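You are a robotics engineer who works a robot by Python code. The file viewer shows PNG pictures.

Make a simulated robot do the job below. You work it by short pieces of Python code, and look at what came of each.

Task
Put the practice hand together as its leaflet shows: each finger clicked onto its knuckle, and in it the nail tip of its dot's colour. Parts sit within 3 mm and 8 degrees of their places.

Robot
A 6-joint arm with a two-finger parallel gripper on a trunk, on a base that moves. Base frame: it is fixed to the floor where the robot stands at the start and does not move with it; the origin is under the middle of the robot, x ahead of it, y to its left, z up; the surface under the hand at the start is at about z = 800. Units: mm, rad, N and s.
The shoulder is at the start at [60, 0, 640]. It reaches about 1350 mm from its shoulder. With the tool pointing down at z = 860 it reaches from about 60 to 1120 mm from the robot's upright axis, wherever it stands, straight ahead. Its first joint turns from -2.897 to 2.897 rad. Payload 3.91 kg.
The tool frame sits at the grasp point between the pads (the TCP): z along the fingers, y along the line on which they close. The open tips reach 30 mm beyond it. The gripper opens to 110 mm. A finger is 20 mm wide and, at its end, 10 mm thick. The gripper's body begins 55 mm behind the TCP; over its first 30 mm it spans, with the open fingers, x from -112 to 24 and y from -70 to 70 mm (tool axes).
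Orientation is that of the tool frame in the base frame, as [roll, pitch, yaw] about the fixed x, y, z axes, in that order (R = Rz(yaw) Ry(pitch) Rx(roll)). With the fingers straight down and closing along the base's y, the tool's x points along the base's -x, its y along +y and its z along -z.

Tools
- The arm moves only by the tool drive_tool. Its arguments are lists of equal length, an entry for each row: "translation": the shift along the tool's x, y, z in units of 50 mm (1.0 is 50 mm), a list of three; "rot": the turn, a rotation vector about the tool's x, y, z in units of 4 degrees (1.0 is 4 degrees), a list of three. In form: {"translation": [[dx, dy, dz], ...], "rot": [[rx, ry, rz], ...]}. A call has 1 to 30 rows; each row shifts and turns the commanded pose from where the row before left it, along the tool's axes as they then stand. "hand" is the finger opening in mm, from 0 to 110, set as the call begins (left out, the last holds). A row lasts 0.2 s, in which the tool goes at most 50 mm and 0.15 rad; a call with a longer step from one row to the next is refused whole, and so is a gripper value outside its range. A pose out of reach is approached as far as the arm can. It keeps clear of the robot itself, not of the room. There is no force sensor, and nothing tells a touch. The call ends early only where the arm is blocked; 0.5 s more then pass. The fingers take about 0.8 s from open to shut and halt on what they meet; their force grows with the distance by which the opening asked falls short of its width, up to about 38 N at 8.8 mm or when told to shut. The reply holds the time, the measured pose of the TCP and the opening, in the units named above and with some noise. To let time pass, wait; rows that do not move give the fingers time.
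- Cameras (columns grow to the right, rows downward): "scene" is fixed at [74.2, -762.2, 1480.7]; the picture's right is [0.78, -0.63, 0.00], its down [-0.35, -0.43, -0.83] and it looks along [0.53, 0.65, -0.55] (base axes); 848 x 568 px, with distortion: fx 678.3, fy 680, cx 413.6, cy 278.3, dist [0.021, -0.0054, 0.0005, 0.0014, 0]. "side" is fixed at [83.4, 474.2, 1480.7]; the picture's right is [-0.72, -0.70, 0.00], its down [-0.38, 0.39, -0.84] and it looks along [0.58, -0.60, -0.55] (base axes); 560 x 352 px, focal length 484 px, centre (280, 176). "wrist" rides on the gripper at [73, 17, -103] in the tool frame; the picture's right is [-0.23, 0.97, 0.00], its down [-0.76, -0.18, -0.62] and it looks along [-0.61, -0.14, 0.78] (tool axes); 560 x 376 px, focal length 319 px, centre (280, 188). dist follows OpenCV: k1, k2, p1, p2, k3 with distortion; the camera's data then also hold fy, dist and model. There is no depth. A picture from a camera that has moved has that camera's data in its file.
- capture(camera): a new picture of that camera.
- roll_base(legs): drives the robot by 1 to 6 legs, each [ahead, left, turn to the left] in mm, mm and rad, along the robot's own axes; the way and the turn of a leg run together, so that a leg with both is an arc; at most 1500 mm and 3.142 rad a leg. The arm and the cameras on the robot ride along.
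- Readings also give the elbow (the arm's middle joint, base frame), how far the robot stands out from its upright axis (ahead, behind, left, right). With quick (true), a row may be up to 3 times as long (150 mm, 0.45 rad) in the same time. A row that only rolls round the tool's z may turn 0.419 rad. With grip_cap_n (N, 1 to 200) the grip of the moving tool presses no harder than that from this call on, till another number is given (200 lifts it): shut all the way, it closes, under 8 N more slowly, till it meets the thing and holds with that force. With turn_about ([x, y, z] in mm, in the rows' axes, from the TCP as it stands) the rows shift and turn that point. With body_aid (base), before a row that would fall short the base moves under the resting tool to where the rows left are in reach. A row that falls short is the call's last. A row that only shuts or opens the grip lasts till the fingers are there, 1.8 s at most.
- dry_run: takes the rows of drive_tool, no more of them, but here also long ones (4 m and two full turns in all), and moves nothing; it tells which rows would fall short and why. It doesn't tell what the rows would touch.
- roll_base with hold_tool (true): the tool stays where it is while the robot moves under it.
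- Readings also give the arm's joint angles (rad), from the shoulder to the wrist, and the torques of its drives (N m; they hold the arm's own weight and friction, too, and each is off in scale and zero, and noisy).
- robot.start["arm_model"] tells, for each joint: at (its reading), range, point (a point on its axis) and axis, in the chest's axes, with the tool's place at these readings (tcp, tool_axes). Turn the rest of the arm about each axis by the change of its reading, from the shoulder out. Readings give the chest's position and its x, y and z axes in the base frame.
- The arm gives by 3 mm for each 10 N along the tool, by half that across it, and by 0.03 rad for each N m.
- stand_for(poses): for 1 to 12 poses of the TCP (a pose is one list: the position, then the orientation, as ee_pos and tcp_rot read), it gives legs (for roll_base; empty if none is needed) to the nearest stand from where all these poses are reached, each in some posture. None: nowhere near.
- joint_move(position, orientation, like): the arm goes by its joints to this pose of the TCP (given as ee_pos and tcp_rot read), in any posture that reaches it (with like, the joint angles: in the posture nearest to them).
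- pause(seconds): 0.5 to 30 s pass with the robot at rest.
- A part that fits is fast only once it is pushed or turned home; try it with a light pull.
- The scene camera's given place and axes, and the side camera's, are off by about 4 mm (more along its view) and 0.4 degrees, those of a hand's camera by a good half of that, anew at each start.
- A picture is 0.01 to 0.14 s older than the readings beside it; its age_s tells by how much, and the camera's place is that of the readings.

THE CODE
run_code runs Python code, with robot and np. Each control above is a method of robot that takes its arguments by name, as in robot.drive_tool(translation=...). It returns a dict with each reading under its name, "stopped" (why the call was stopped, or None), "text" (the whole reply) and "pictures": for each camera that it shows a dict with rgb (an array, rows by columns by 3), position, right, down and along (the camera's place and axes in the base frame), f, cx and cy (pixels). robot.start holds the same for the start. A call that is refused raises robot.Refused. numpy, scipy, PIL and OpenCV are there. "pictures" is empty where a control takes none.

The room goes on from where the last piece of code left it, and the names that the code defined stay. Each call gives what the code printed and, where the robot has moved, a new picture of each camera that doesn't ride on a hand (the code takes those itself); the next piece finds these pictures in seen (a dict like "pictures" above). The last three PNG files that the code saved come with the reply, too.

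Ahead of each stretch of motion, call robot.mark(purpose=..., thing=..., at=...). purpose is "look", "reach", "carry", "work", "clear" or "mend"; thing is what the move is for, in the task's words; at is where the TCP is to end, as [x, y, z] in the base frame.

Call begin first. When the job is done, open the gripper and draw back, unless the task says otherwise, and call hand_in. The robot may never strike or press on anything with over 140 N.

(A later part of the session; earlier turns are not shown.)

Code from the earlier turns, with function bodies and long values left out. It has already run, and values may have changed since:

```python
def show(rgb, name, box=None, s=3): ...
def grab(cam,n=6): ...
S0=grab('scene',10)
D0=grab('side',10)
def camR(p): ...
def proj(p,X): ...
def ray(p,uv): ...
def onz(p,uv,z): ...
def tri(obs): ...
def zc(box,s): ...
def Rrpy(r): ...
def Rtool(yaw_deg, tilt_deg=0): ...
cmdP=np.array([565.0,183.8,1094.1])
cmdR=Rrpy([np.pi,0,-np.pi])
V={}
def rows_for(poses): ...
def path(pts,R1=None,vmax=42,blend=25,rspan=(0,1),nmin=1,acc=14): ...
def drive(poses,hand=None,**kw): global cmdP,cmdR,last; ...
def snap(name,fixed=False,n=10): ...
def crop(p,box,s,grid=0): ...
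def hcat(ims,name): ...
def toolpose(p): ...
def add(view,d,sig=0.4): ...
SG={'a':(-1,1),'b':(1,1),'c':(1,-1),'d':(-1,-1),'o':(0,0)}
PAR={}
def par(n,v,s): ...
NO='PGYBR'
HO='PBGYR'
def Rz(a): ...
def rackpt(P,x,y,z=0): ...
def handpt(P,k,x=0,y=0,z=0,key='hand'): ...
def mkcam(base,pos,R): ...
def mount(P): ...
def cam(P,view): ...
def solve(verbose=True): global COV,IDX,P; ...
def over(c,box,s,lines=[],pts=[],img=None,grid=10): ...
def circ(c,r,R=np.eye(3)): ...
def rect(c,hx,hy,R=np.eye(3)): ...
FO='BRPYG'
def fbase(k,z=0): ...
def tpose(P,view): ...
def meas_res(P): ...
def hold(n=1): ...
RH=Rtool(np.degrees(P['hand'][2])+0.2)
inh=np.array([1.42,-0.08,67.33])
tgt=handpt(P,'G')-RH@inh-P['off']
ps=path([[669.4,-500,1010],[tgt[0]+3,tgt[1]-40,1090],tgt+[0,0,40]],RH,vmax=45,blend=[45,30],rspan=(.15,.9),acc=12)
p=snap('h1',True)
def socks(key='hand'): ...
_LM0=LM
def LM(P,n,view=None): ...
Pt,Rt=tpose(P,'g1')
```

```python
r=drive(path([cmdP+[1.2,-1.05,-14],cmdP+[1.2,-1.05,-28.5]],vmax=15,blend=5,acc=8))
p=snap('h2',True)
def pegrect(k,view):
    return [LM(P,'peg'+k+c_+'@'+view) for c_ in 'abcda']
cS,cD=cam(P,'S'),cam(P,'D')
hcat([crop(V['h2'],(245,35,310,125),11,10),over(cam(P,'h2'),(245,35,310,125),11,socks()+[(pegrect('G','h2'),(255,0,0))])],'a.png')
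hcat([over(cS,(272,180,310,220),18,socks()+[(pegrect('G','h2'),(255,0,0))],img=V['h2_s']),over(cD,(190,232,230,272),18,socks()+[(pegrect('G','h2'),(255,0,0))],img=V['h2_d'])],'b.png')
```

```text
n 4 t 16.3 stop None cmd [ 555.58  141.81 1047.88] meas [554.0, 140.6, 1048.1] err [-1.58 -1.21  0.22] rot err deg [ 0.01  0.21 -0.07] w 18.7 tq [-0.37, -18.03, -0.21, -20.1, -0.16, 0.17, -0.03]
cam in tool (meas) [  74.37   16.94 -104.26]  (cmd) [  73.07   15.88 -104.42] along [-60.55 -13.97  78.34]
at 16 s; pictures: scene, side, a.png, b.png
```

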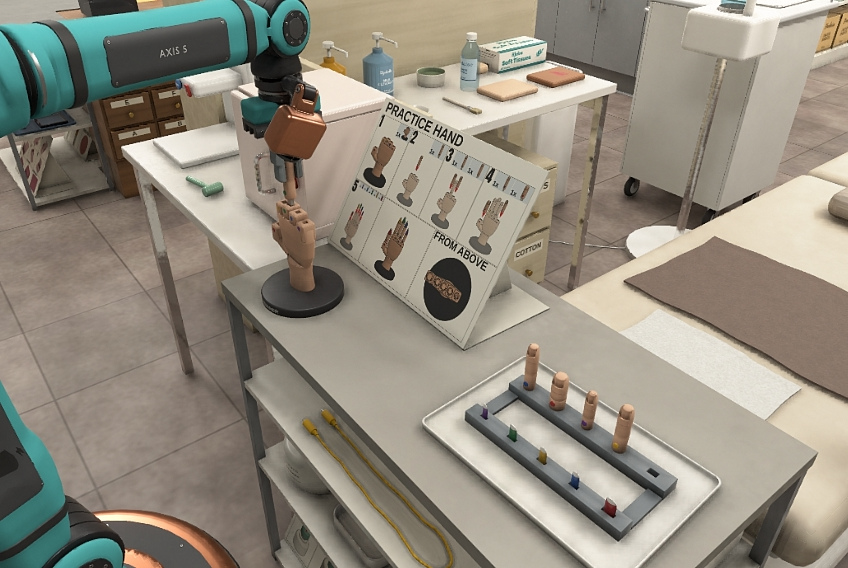

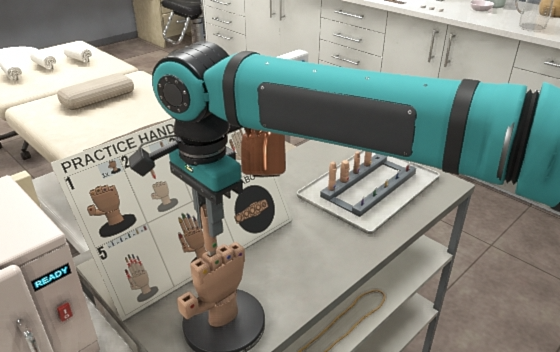

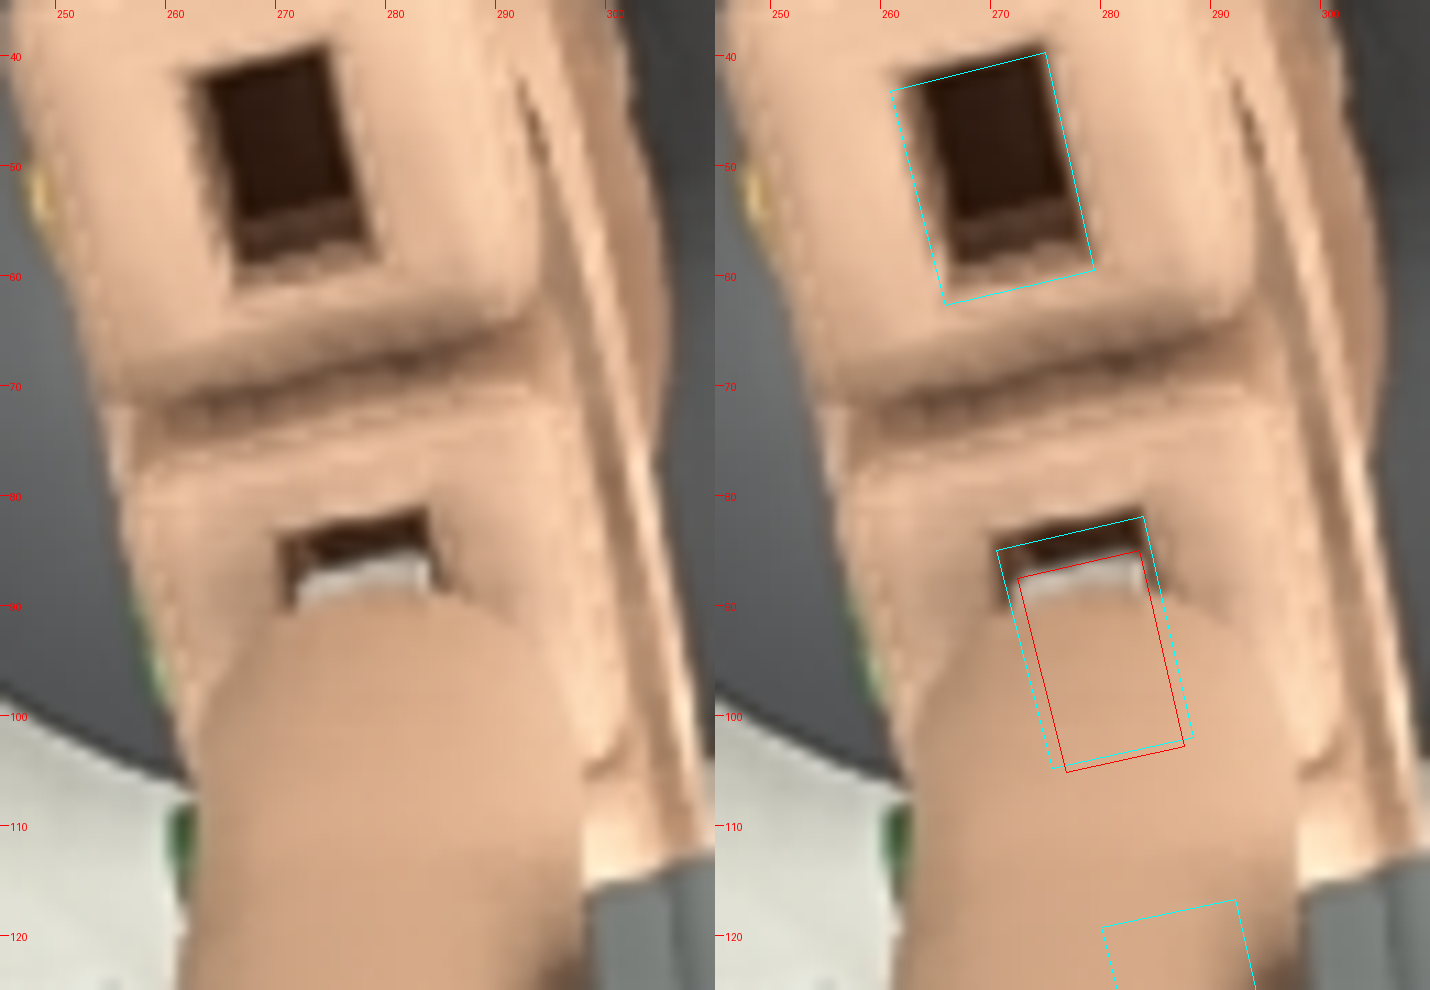

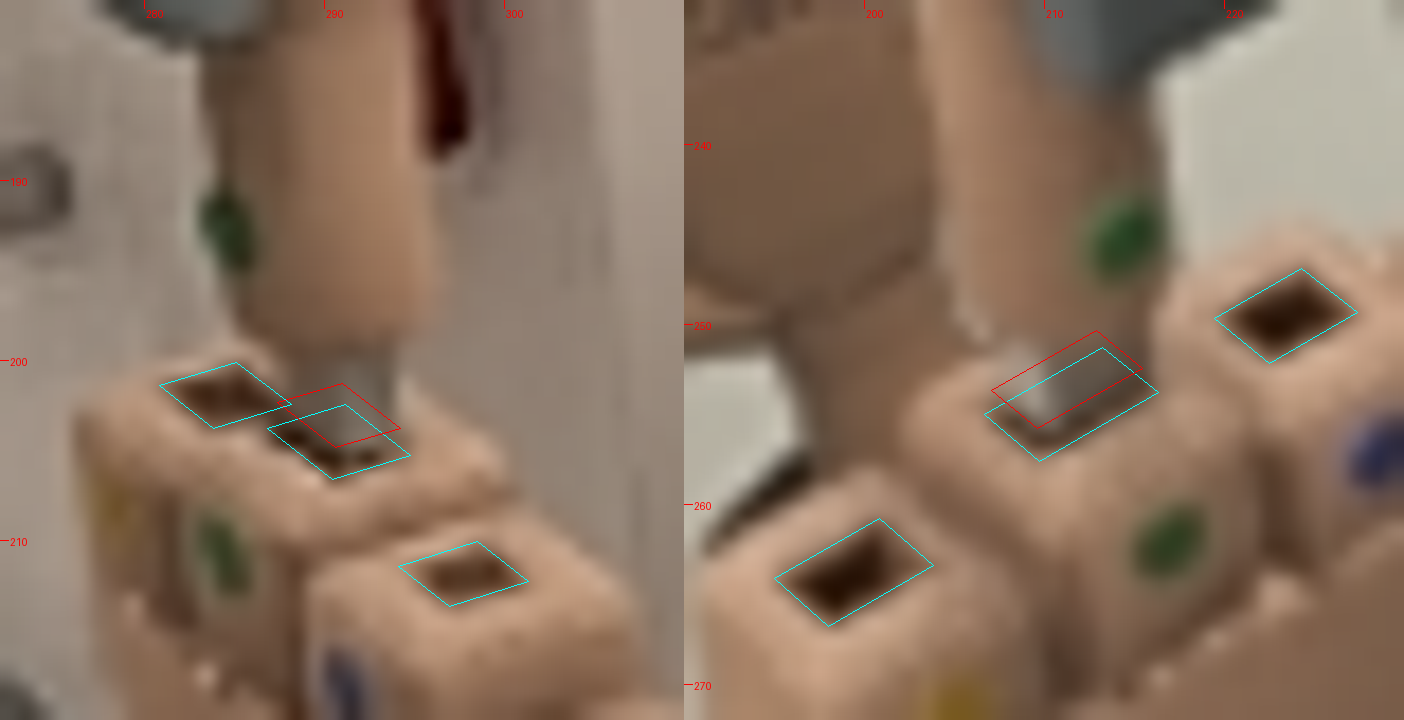

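```python
add('h2',dict(hYa=(261.2,41.7),hYb=(274.9,38.6),hYc=(279.6,58.6),hYd=(265.9,61.6),hGa=(269.9,83.7),hGb=(283.9,80.8)),0.35)
add('h2',{'pegGa@h2':(272.0,87.7),'pegGb@h2':(283.7,84.9)},0.4)
add('D',{'pegGa@h2':(209.8,255.8)},0.5)
add('S',{'pegGd@h2':(290.9,205.2),'pegGc@h2':(294.3,204.5)},0.6)
solve()
print('peg-socket',LM(P,'pegGo@h2')-handpt(P,'G'),np.degrees(P['hand'][2]))
```

```text
D rms 0.18 max n3 0.47 [0. 0. 0.]
S rms 0.21 max hPo 0.51 [0. 0. 0.]
g1 rms 0.3 max sRa 0.54 [ 0.18 -0.64 -0.54]
h1 rms 0.2 max pegGa@h1 0.37 [-0.25  0.57  0.5 ]
h2 rms 0.2 max hGa 0.54 [-0.09 -0.41 -0.12]
t1 rms 0.23 max n2 0.73 [-0.93 -0.21  0.45]
t2 rms 0.24 max sBb 0.49 [ 0.37 -0.41 -0.22]
t3 rms 0.31 max sRb 0.57 [ 0.19  0.92 -0.23]
w0 rms 0.23 max hYd 0.61 [0.42 0.13 0.16]
pad [ 0.57 -0.2   0.35 -0.68 -0.83  0.3  -0.73 -0.08  0.01  0.45  0.63 -0.23]
dm [ 1.1  -0.28 -0.26] +- [0.44 0.38 0.79]
dr [-0.34  2.62  0.37] +- [1.94 2.19 1.5 ]
Sp [ 4.33  6.41 -4.22] +- [2.26 1.69 2.2 ]
Sr [-6.92 -3.59  0.31] +- [2.28 2.26 1.61]
Dp [ 2.93 -0.04 -0.89] +- [2.85 1.   2.85]
Dr [-4.16  0.15  1.83] +- [2.57 2.16 3.14]
rack [ 576.05 -401.53  820.4     0.02] +- [0.43 0.45 0.99 0.  ]
rk [124.72  11.56  75.36 104.69  50.12   4.91] +- [0.21 0.12 0.26 0.25 0.09 0.11]
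sw [10.95 13.92 13.31 13.23 16.72] +- [0.37 0.4  0.26 0.15 0.2 ]
hand [553.84 143.67  -0.05] +- [0.38 0.44 0.  ]
hy [-45.97 -22.92  -0.    23.11  52.78] +- [0.26 0.22 0.   0.17 0.3 ]
hz [956.88 965.81 969.61 964.78 911.66] +- [1.03 1.03 1.03 1.07 1.5 ]
hw [ 7.83  9.61 12.65 10.84 13.59  8.  ] +- [0.31 0.3  0.19 0.13 0.33 0.09]
hxR [-0.19] +- [0.4]
pad [ 9.49 29.97  0.45] +- [0.14 0.65 0.18]
off [-0.99 -0.47  1.4 ] +- [0.35 0.35 0.35]
pegG [ 1.88 -0.43 77.14  6.77 11.13] +- [0.38 0.19 1.03 0.24 0.51]
rhG [ 9.   13.15] +- [0.61 0.45]
peg-socket [ 0.12 -0.74  2.41] -2.8046140090513063
at 16 s; pictures: none, as the robot has not moved
```

```python
robot.mark(purpose='work',thing='click middle finger onto its knuckle',at=[555.5,142.4,1033])
b0=cmdP+[-0.1,0.6,0]
r=drive([(b0+[0,0,-dz],cmdR) for dz in (1,4,8,11,13)])
p=snap('h3',True)
def sidebyside(names,name='a.png'):
    hcat([crop(V[n],(240,35,320,215),5,10) for n in names],name)
sidebyside(['h2','h3'])
hcat([crop(V['h3_s'],(272,180,310,220),18,10),crop(V['h3_d'],(190,232,230,272),18,10)],'b.png')
```

```text
n 5 t 17.5 stop None cmd [ 555.48  142.41 1034.88] meas [553.5, 141.3, 1037.1] err [-1.98 -1.11  2.22] rot err deg [ 0.18  0.08 -0.07] w 18.7 tq [0.75, -15.67, -0.24, -18.05, -0.83, -0.84, 0.01]
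cam in tool (meas) [  72.82   17.94 -103.41]  (cmd) [  71.29   16.26 -105.82] along [-60.45 -14.04  78.41]
at 18 s; pictures: scene, side, a.png, b.png
```

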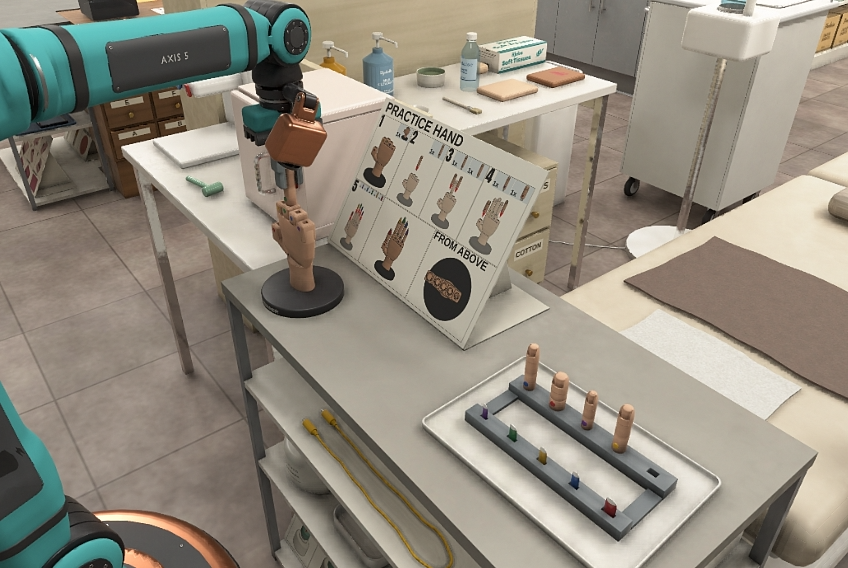

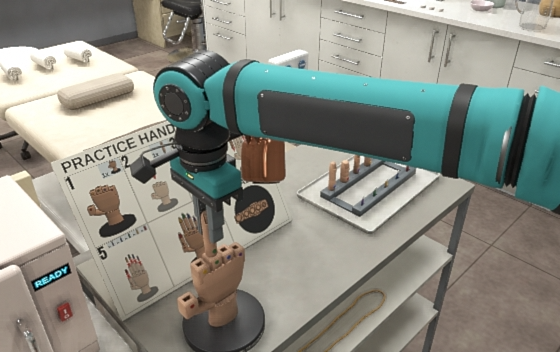

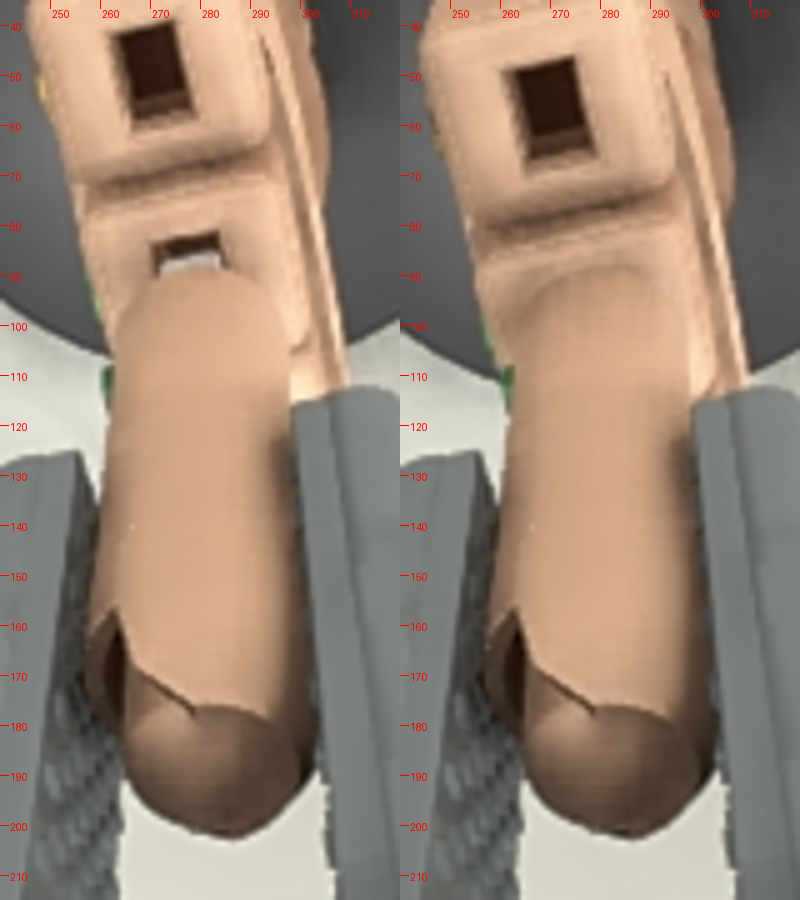

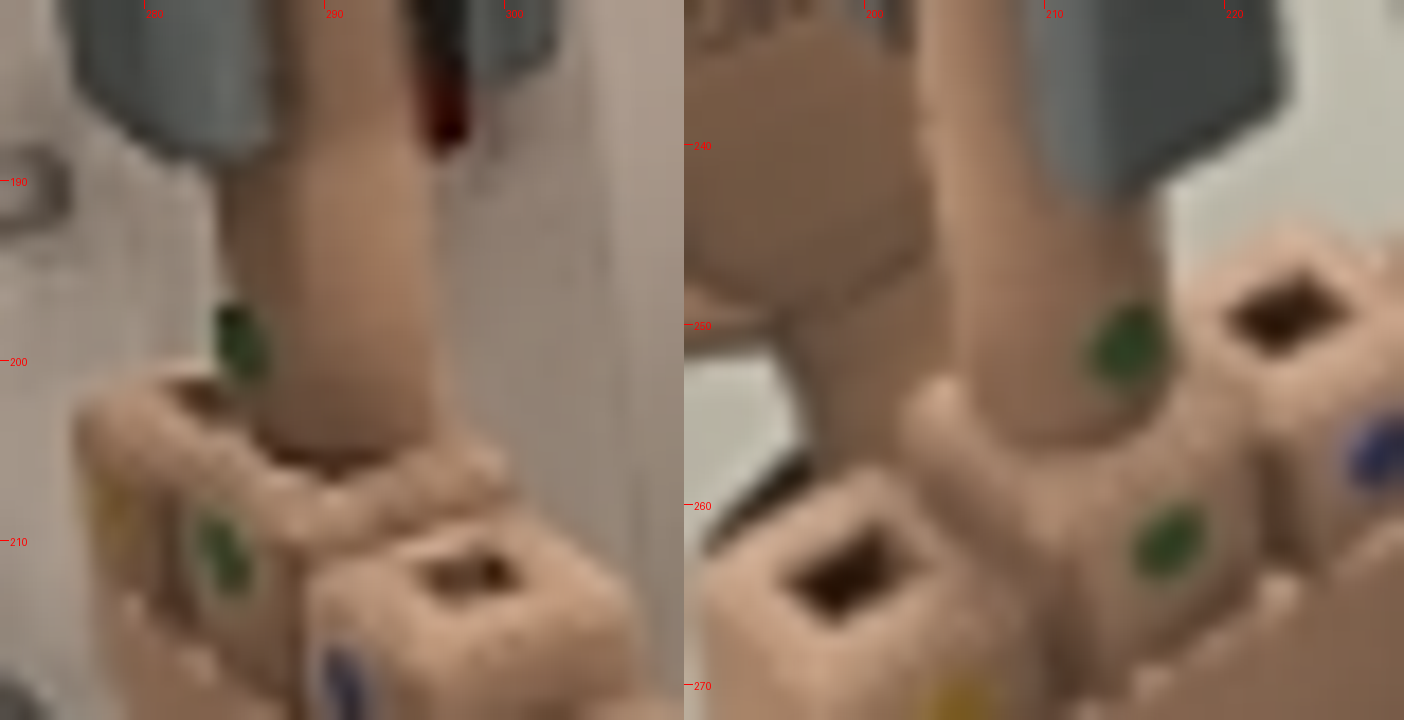

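```python
def blob(p,uv,col,rad=4):
    # soft centroid of a coloured dot
    x0,y0=int(uv[0])-rad,int(uv[1])-rad; I=p['rgb'][y0:y0+2*rad+1,x0:x0+2*rad+1].astype(float); s=I.sum(2)+1e-6
    r_,g_,b_=I[...,0]/s,I[...,1]/s,I[...,2]/s
    w_={'G':g_-r_,'B':b_-r_,'P':b_-g_,'Y':g_-b_,'R':r_-g_}[col]
    w_=w_-np.median(w_); w_=np.clip(w_-0.3*w_.max(),0,None)
    yy,xx=np.mgrid[:2*rad+1,:2*rad+1]; return np.array([x0+.5+(w_*xx).sum()/w_.sum(),y0+.5+(w_*yy).sum()/w_.sum()])
def dot3(n,col,X):
    cS,cD=cam(P,'S'),cam(P,'D')
    us=blob(V[n+'_s'],proj(cS,X)[0],col); ud=blob(V[n+'_d'],proj(cD,X)[0],col)
    Y,e=tri([(cS,us),(cD,ud)]); return Y,us,ud
r=drive([(cmdP+[0,0,-dz],cmdR) for dz in (3,6,6)])
p=snap('h4',True)
for n,z in(('h2',23.5),('h3',12),('h4',11)):
    Y,us,ud=dot3(n,'G',handpt(P,'G',-9.5,0,z)); print(n,Y-handpt(P,'G'),us,ud, 'knuckle dot',dot3(n,'G',handpt(P,'G',-12,0,-8))[0]-handpt(P,'G'))
sidebyside(['h3','h4'])
```

```text
n 3 t 18.3 stop None cmd [ 555.48  142.41 1028.88] meas [552.2, 141.0, 1034.8] err [-3.28 -1.41  5.92] rot err deg [ 0.27 -0.45  0.05] w 18.7 tq [1.43, -6.93, -0.43, -10.1, -0.63, 0.22, -0.07]
cam in tool (meas) [  73.44   17.92 -104.3 ]  (cmd) [  71.38   13.85 -110.72] along [-60.62 -14.2   78.25]
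h2 [-9.41 -0.63 24.21] [284.49 192.84] [214.55 245.18] knuckle dot [-13.08   0.32  -7.35]
h3 [-9.33  0.37 12.52] [285.03 199.07] [214.62 251.41] knuckle dot [-12.95   0.33  -7.45]
h4 [-10.2    0.82  12.4 ] [284.42 199.19] [214.76 251.88] knuckle dot [-12.97   0.24  -7.4 ]
at 18 s; pictures: scene, side, a.png
```

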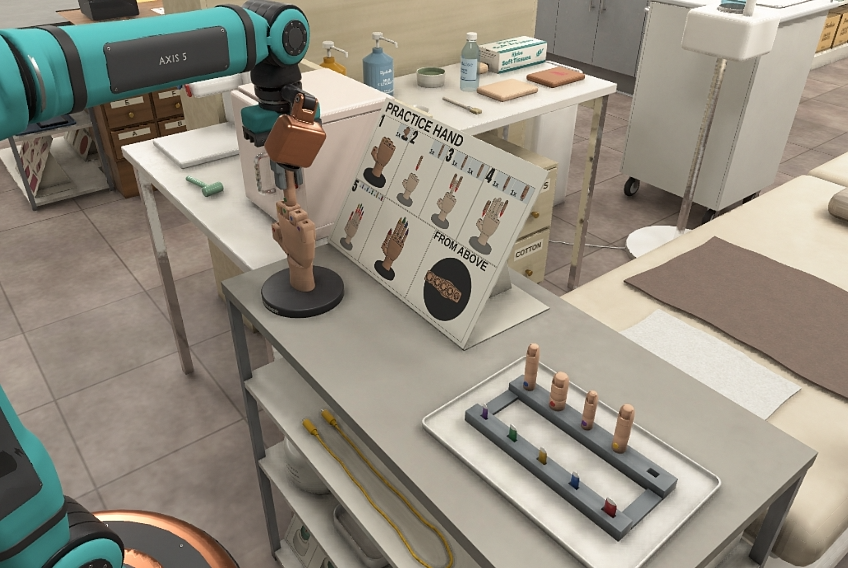

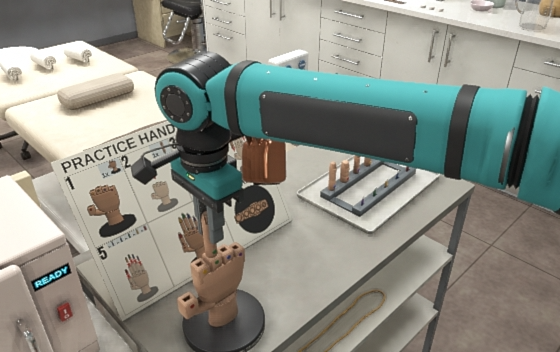

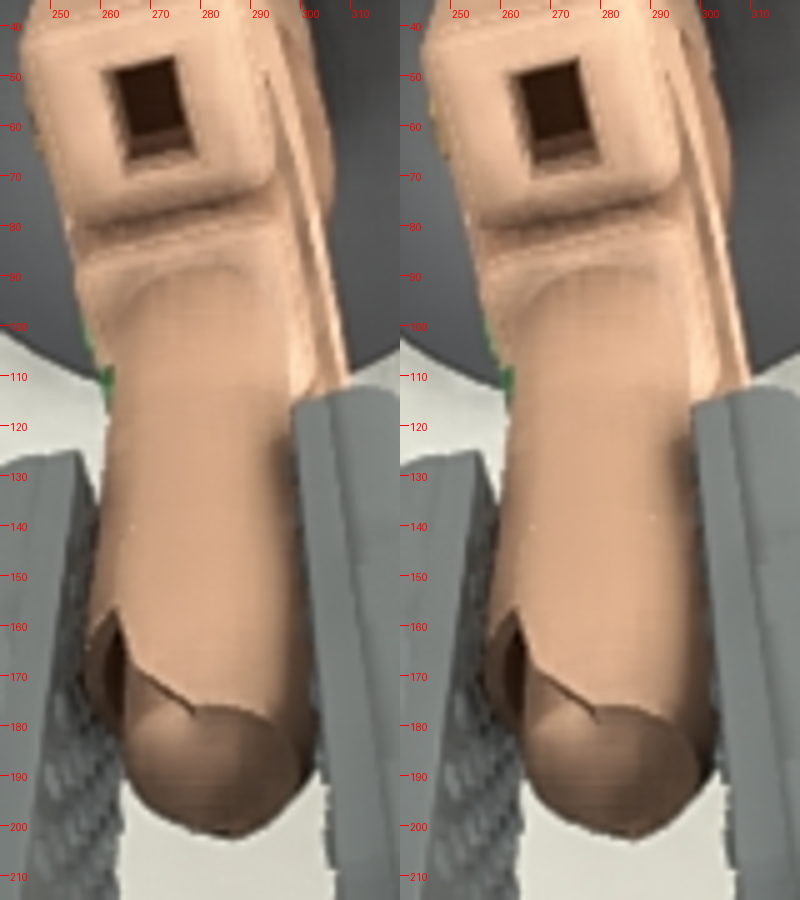

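```python
V['w0_s']=S0; V['w0_d']=D0
for k in FO:
    X=fbase(k,11.5)+[-9,0,0]; us=blob(S0,proj(cam(P,'S'),X)[0],k); ud=blob(V['t3_d'],proj(cam(P,'D'),X)[0],k,3)
    print(k,tri([(cam(P,'S'),us),(cam(P,'D'),ud)])[0]-fbase(k))
r=drive([(cmdP+[0,0,dz],cmdR) for dz in (4,7,9)])
p=snap('h5',True)
for n,z in(('h5',12),):
    Y,us,ud=dot3(n,'G',handpt(P,'G',-9.5,0,z)); print(n,Y-handpt(P,'G'),us,ud, 'knuckle dot',dot3(n,'G',handpt(P,'G',-12,0,-8))[0]-handpt(P,'G'))
sidebyside(['h4','h5'])
```

```text
B [-11.84  -2.42  13.32]
R [-10.37   0.1   10.81]
P [-8.32 -0.72 12.06]
Y [-6.27  0.64 10.66]
G [-12.65  -1.14  12.34]
n 3 t 19.0 stop None cmd [ 555.48  142.41 1037.88] meas [553.9, 141.8, 1036.5] err [-1.58 -0.61 -1.38] rot err deg [ 0.34 -0.16  0.1 ] w 18.7 tq [0.73, -17.7, -0.52, -22.01, -0.81, -0.34, 0.08]
cam in tool (meas) [  72.9    16.79 -103.62]  (cmd) [  71.63   14.84 -102.72] along [-60.75 -14.37  78.12]
h5 [-8.97  0.74 12.62] [285.09 198.89] [214.27 251.35] knuckle dot [-12.13   0.33  -6.82]
at 19 s; pictures: scene, side, a.png
```

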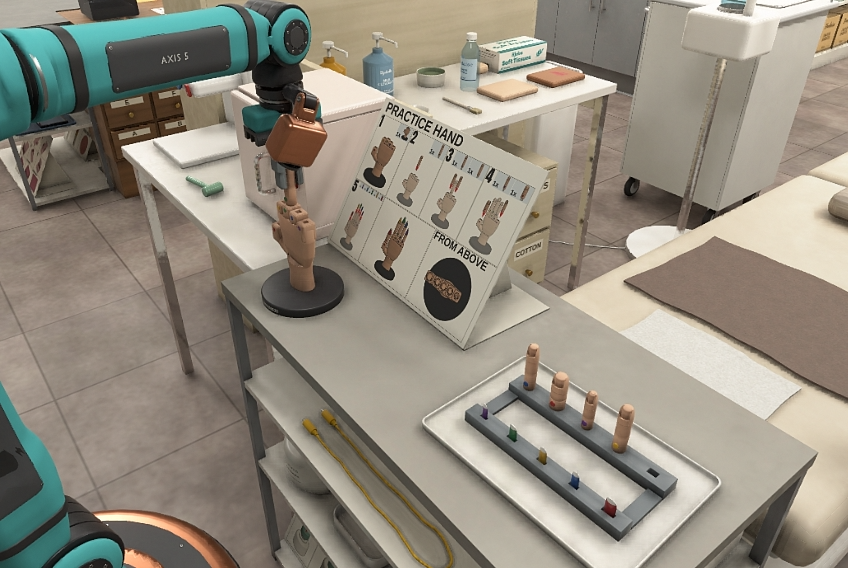

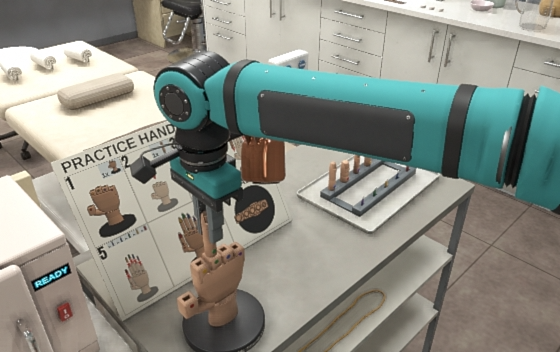

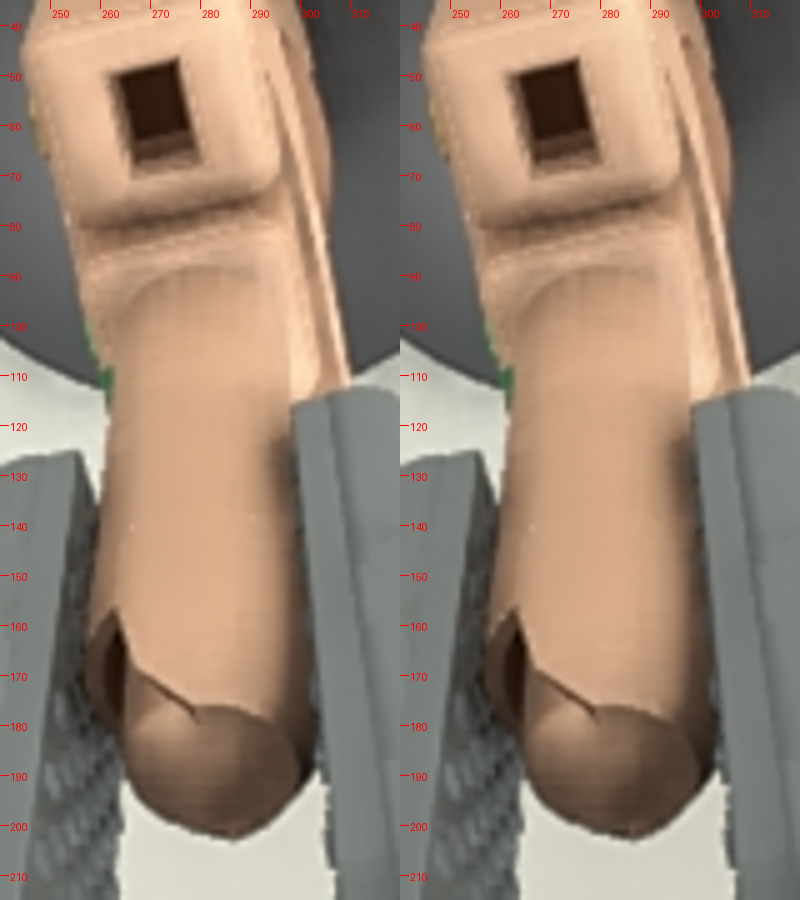

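```python
robot.mark(purpose='clear',thing='middle finger (green dot)',at=(cmdP+[0,0,-1]).round().tolist())
r=drive(hold(1),hand=42)
p=snap('h6',True)
RK=Rtool(np.degrees(P['rack'][3]))
FL={'G':79.5,'Y':71.5,'B':75,'P':61,'R':56.5}
gY=fbase('Y',62)-P['off']-[0.2,-0.4,-0.4]
robot.mark(purpose='reach',thing='index finger (yellow dot)',at=gY.round().tolist())
ps=path([cmdP+[0,-35,50],[gY[0],gY[1]+10,965],[gY[0],gY[1],935],gY],RK,vmax=45,blend=[25,30,12],rspan=(.1,.8),acc=12)
r=drive(ps)
p=snap('y1',True)
def fcirc(k,r_=9.3): return [circ(fbase(k,z),q) for z,q in[(0,r_),(FL[k]-13.5,r_),(FL[k],r_-3)]]
def racklines():
    Rk=Rz(P['rack'][3]); L,nw,fx0,fx1,pit,st=P['rk']
    return [rect(rackpt(P,0,0),nw,L,Rk),rect(rackpt(P,(fx0+fx1)/2,0),(fx1-fx0)/2,L,Rk)]+[[LM(P,'s'+k+c_) for c_ in 'abcda'] for k in NO]
over(cam(P,'y1'),(40,0,350,230),5,fcirc('Y')+racklines()).save('a.png')
crop(V['h6'],(220,20,340,220),6,10).save('b.png')
```

```text
n 1 t 19.6 stop None cmd [ 555.48  142.41 1037.88] meas [554.4, 141.6, 1038.6] err [-1.08 -0.81  0.72] rot err deg [-0.11  0.15  0.05] w 42.3 tq [-0.49, -17.35, -0.36, -20.24, -0.15, 0.21, -0.01]
cam in tool (meas) [  72.36   17.87 -103.09]  (cmd) [  71.72   17.04 -103.62] along [-60.67 -14.04  78.26]
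n 20 t 24.8 stop None cmd [ 667.98 -448.7   881.41] meas [666.2, -449.4, 881.8] err [-1.78 -0.7   0.39] rot err deg [-0.    0.03 -0.03] w 42.3 tq [-0.45, -42.79, -0.38, -19.47, -0.1, 0.05, -0.01]
cam in tool (meas) [  74.13   17.59 -103.51]  (cmd) [  73.46   15.89 -103.89] along [-60.74 -14.19  78.17]
at 25 s; pictures: scene, side, a.png, b.png
```

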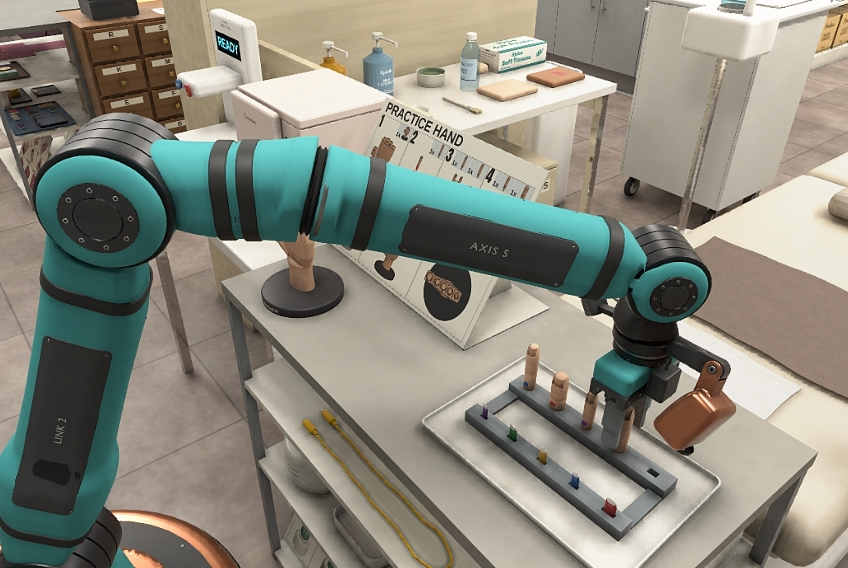

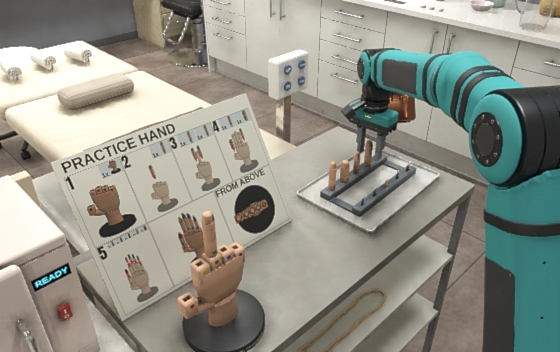

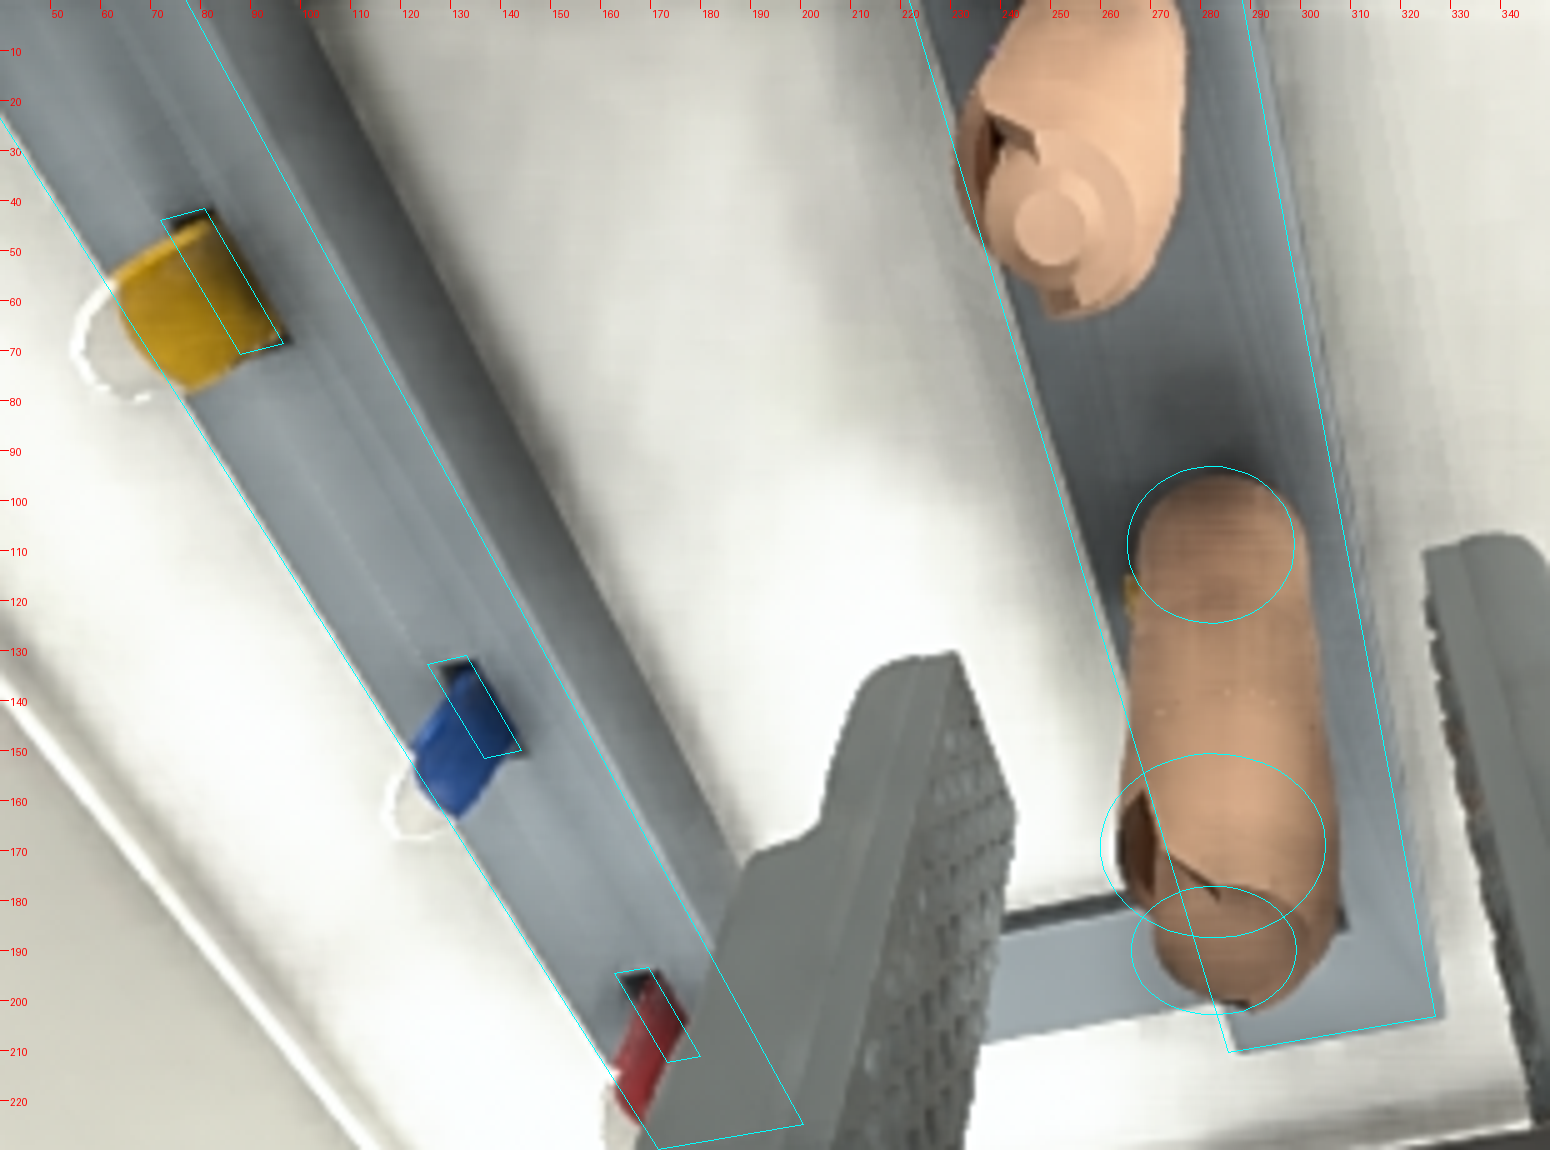

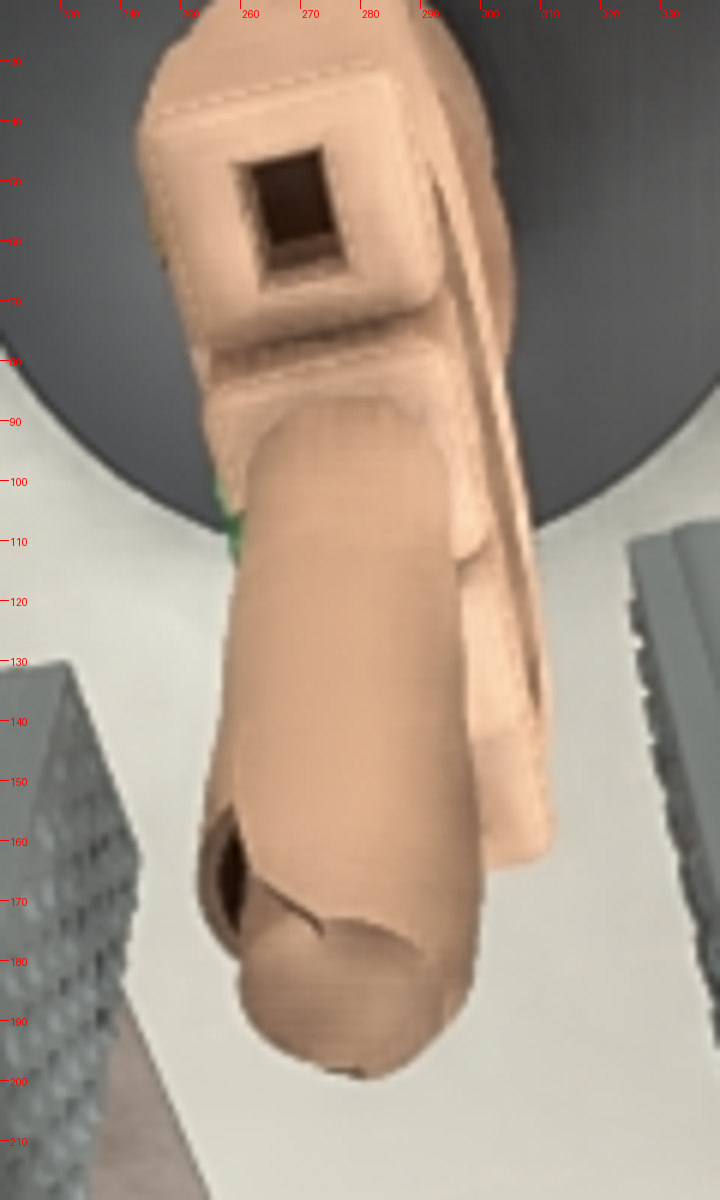

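```python
add('y1',dict(sYa=(73.6,44.0),sYb=(82.6,41.6),sYc=(98.6,68.6),sBa=(127.2,132.6),sBb=(134.8,131.2),sBc=(145.8,150.8),sRa=(164.0,194.8),sRb=(171.6,193.8),f3=(287.2,210.8),f4=(329.0,203.4)),0.45)
solve(False); Pt,Rt=tpose(P,'y1'); print(P['v_y1'],Rt.T@(fbase('Y')-Pt),P['dm'],P['dr']*1000,P['off'],np.degrees(P['rack'][3]))
r=drive([(cmdP+[0.9,0,0],cmdR)]*2,hand=0)
p=snap('y2')
hcat([over(cam(P,'y1'),(220,70,340,220),6,fcirc('Y')),crop(V['y2'],(220,70,340,220),6,10)],'a.png')
hcat([crop(V['y1_d'],(170,200,255,325),8,10),crop(D0,(170,200,255,325),8,10)],'b.png')
for k,X in (('Y',handpt(P,'Y',-13,0,-7.4)),('G',handpt(P,'G',-13,0,-7.4)),('B',handpt(P,'B',-13,0,-7.4)),('P',handpt(P,'P',-13,0,-7.4)),('R',handpt(P,'R',-13,0,-7.4))):
    u=proj(cam(P,'D'),X)[0]; print(k,blob(V['y1_d'],u,k)-blob(D0,u,k))
```

```text
[-0.77  0.13 -0.23  0.    0.   -0.  ] [-0.59  1.31 62.17] [ 1.12 -0.44 -0.28] [-0.46  1.72  0.13] [-1.06 -0.42  1.31] 1.321188959339005
n 2 t 25.8 stop None cmd [ 668.88 -448.7   881.41] meas [666.3, -448.0, 882.3] err [-2.58  0.7   0.89] rot err deg [ 0.11  0.15 -0.09] w 17.3 tq [0.36, -42.54, -0.24, -19.94, -0.23, 0.2, -0.03]
cam in tool (meas) [  71.84   17.65 -104.  ]  (cmd) [  72.37   15.47 -104.99] along [-60.68 -14.    78.25]
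Y [-0.05  0.09]
G [-0.12  0.06]
B [-0.03  0.05]
P [ 0.04 -0.01]
R [-0.01 -0.01]
at 26 s; pictures: scene, side, a.png, b.png
```

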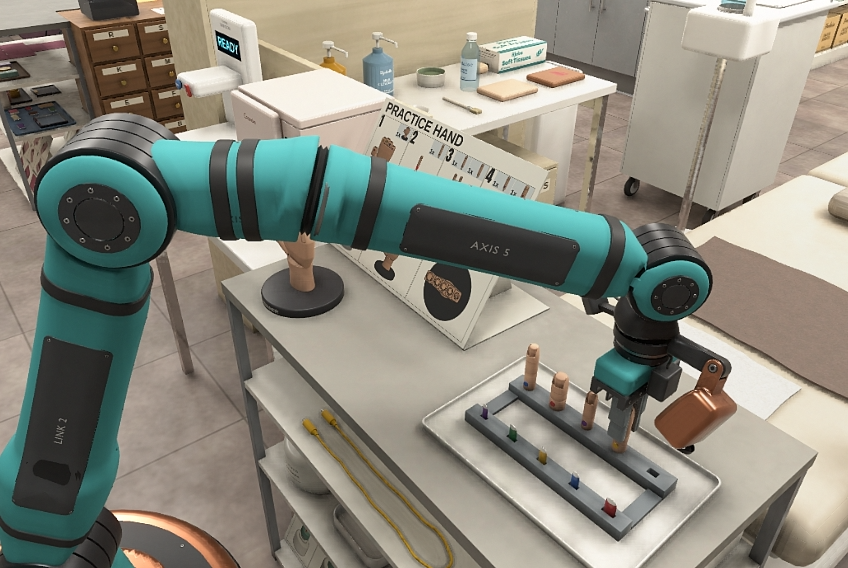

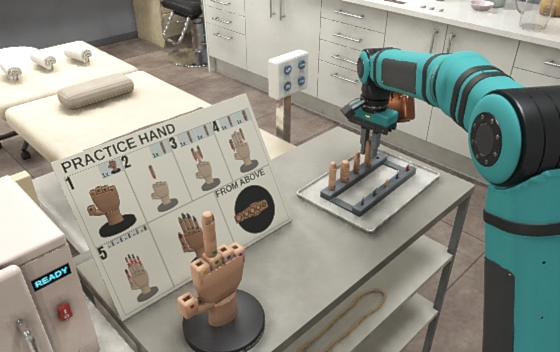

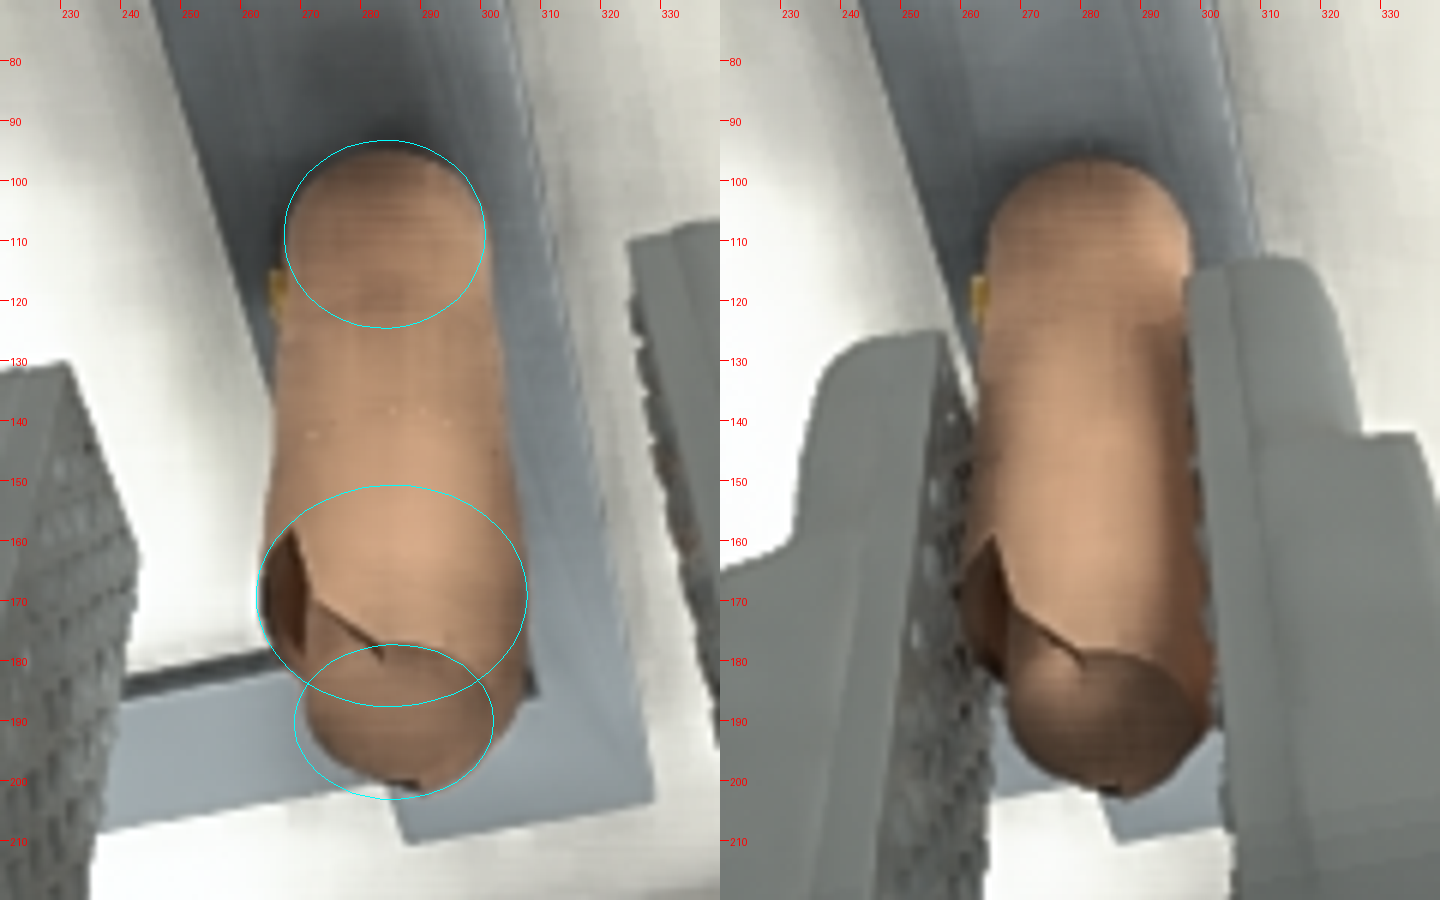

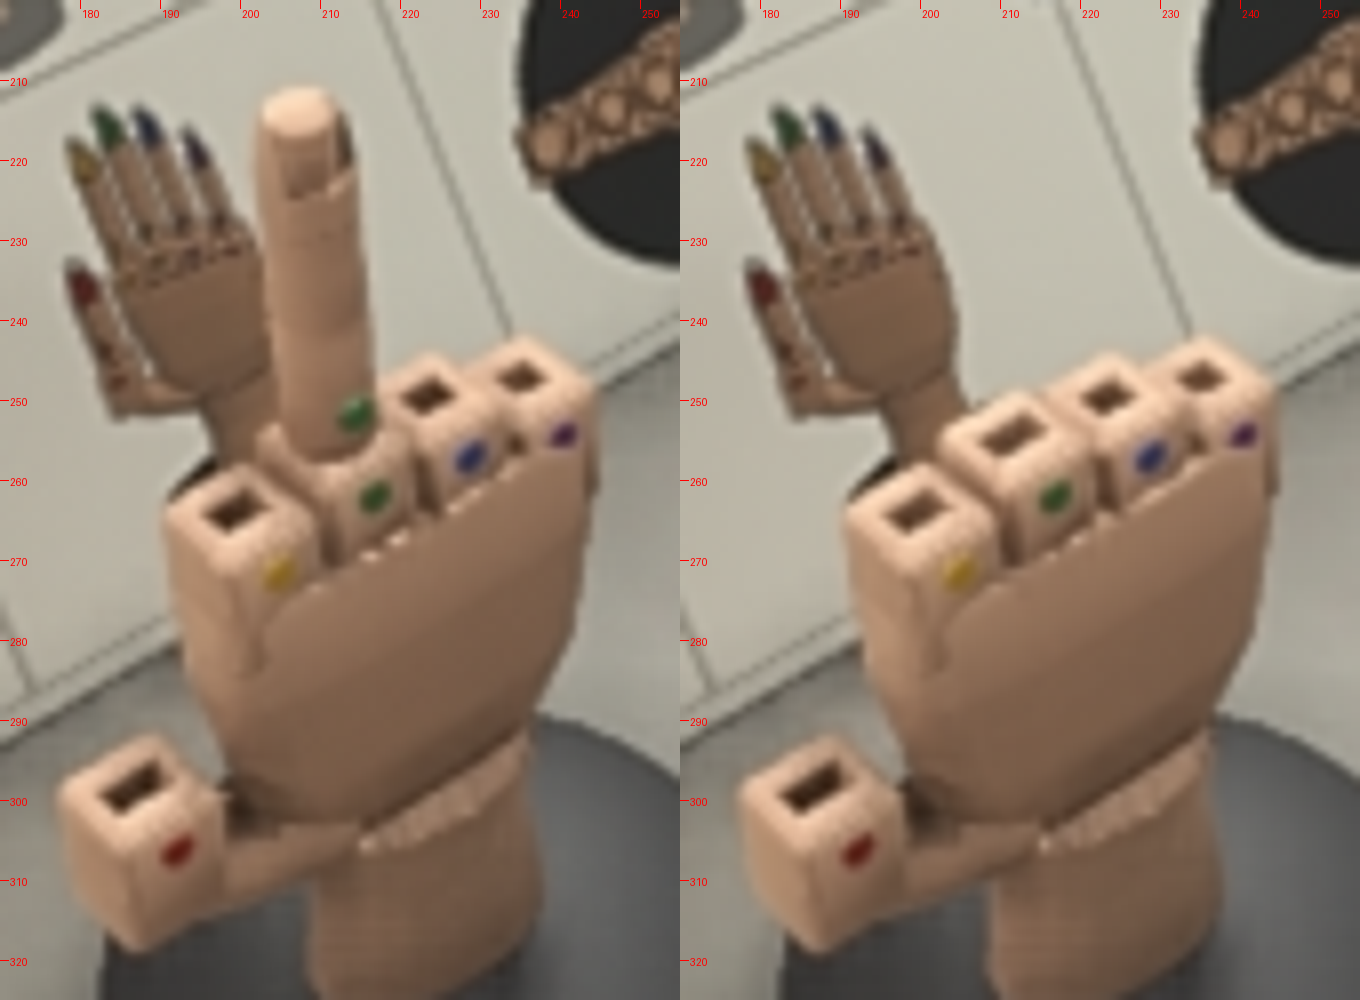

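```python
RH=Rtool(np.degrees(P['hand'][2]))
inh=np.array([-0.7,-0.2,62.2])
tgt=handpt(P,'Y')-RH@inh-P['off']+[0.3,0,0]; print(tgt); tgtY=tgt.copy()
robot.mark(purpose='carry',thing='index finger (yellow dot) to its knuckle',at=tgt.round().tolist())
ps=path([[cmdP[0],cmdP[1],1000],[tgt[0],tgt[1]-70,1150],[tgt[0],tgt[1],1150],tgt+[0,0,14]],RH,vmax=45,blend=[45,30,28],rspan=(.15,.7),acc=11)
r=drive(ps)
p=snap('y3',True)
par('pegY',[-0.7,-0.2,72.0,6.7,9.3],[1,1,0.6,.2,.3])
def check(k,view,box=(245,45,310,135)):
    L=socks()+[(pegrect(k,view),(255,0,0))]
    hcat([crop(V[view],box,11,10),over(cam(P,view),box,11,L)],'a.png')
    cS,cD=cam(P,'S'),cam(P,'D'); ims=[]
    for c_,sfx in((cS,'_s'),(cD,'_d')):
        u,v=proj(c_,handpt(P,k))[0].astype(int); bx=(u-12,v-16,u+12,v+10)
        ims+=[crop(V[view+sfx],bx,16,5),over(c_,bx,16,L,img=V[view+sfx],grid=5)]
    hcat(ims,'b.png')
P['pegY']=PAR['pegY'][0]
check('Y','y3')
```

```text
[ 556.54  167.93 1025.63]
n 23 t 31.6 stop None cmd [ 556.54  167.93 1039.63] meas [555.5, 168.5, 1041.2] err [-1.04  0.57  1.57] rot err deg [0.18 0.08 0.17] w 17.3 tq [0.45, -18.85, -0.06, -19.68, -0.15, 0.13, -0.09]
cam in tool (meas) [  73.59   17.3  -103.01]  (cmd) [  73.85   16.18 -104.77] along [-60.96 -14.17  77.99]
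at 32 s; pictures: scene, side, a.png, b.png
```

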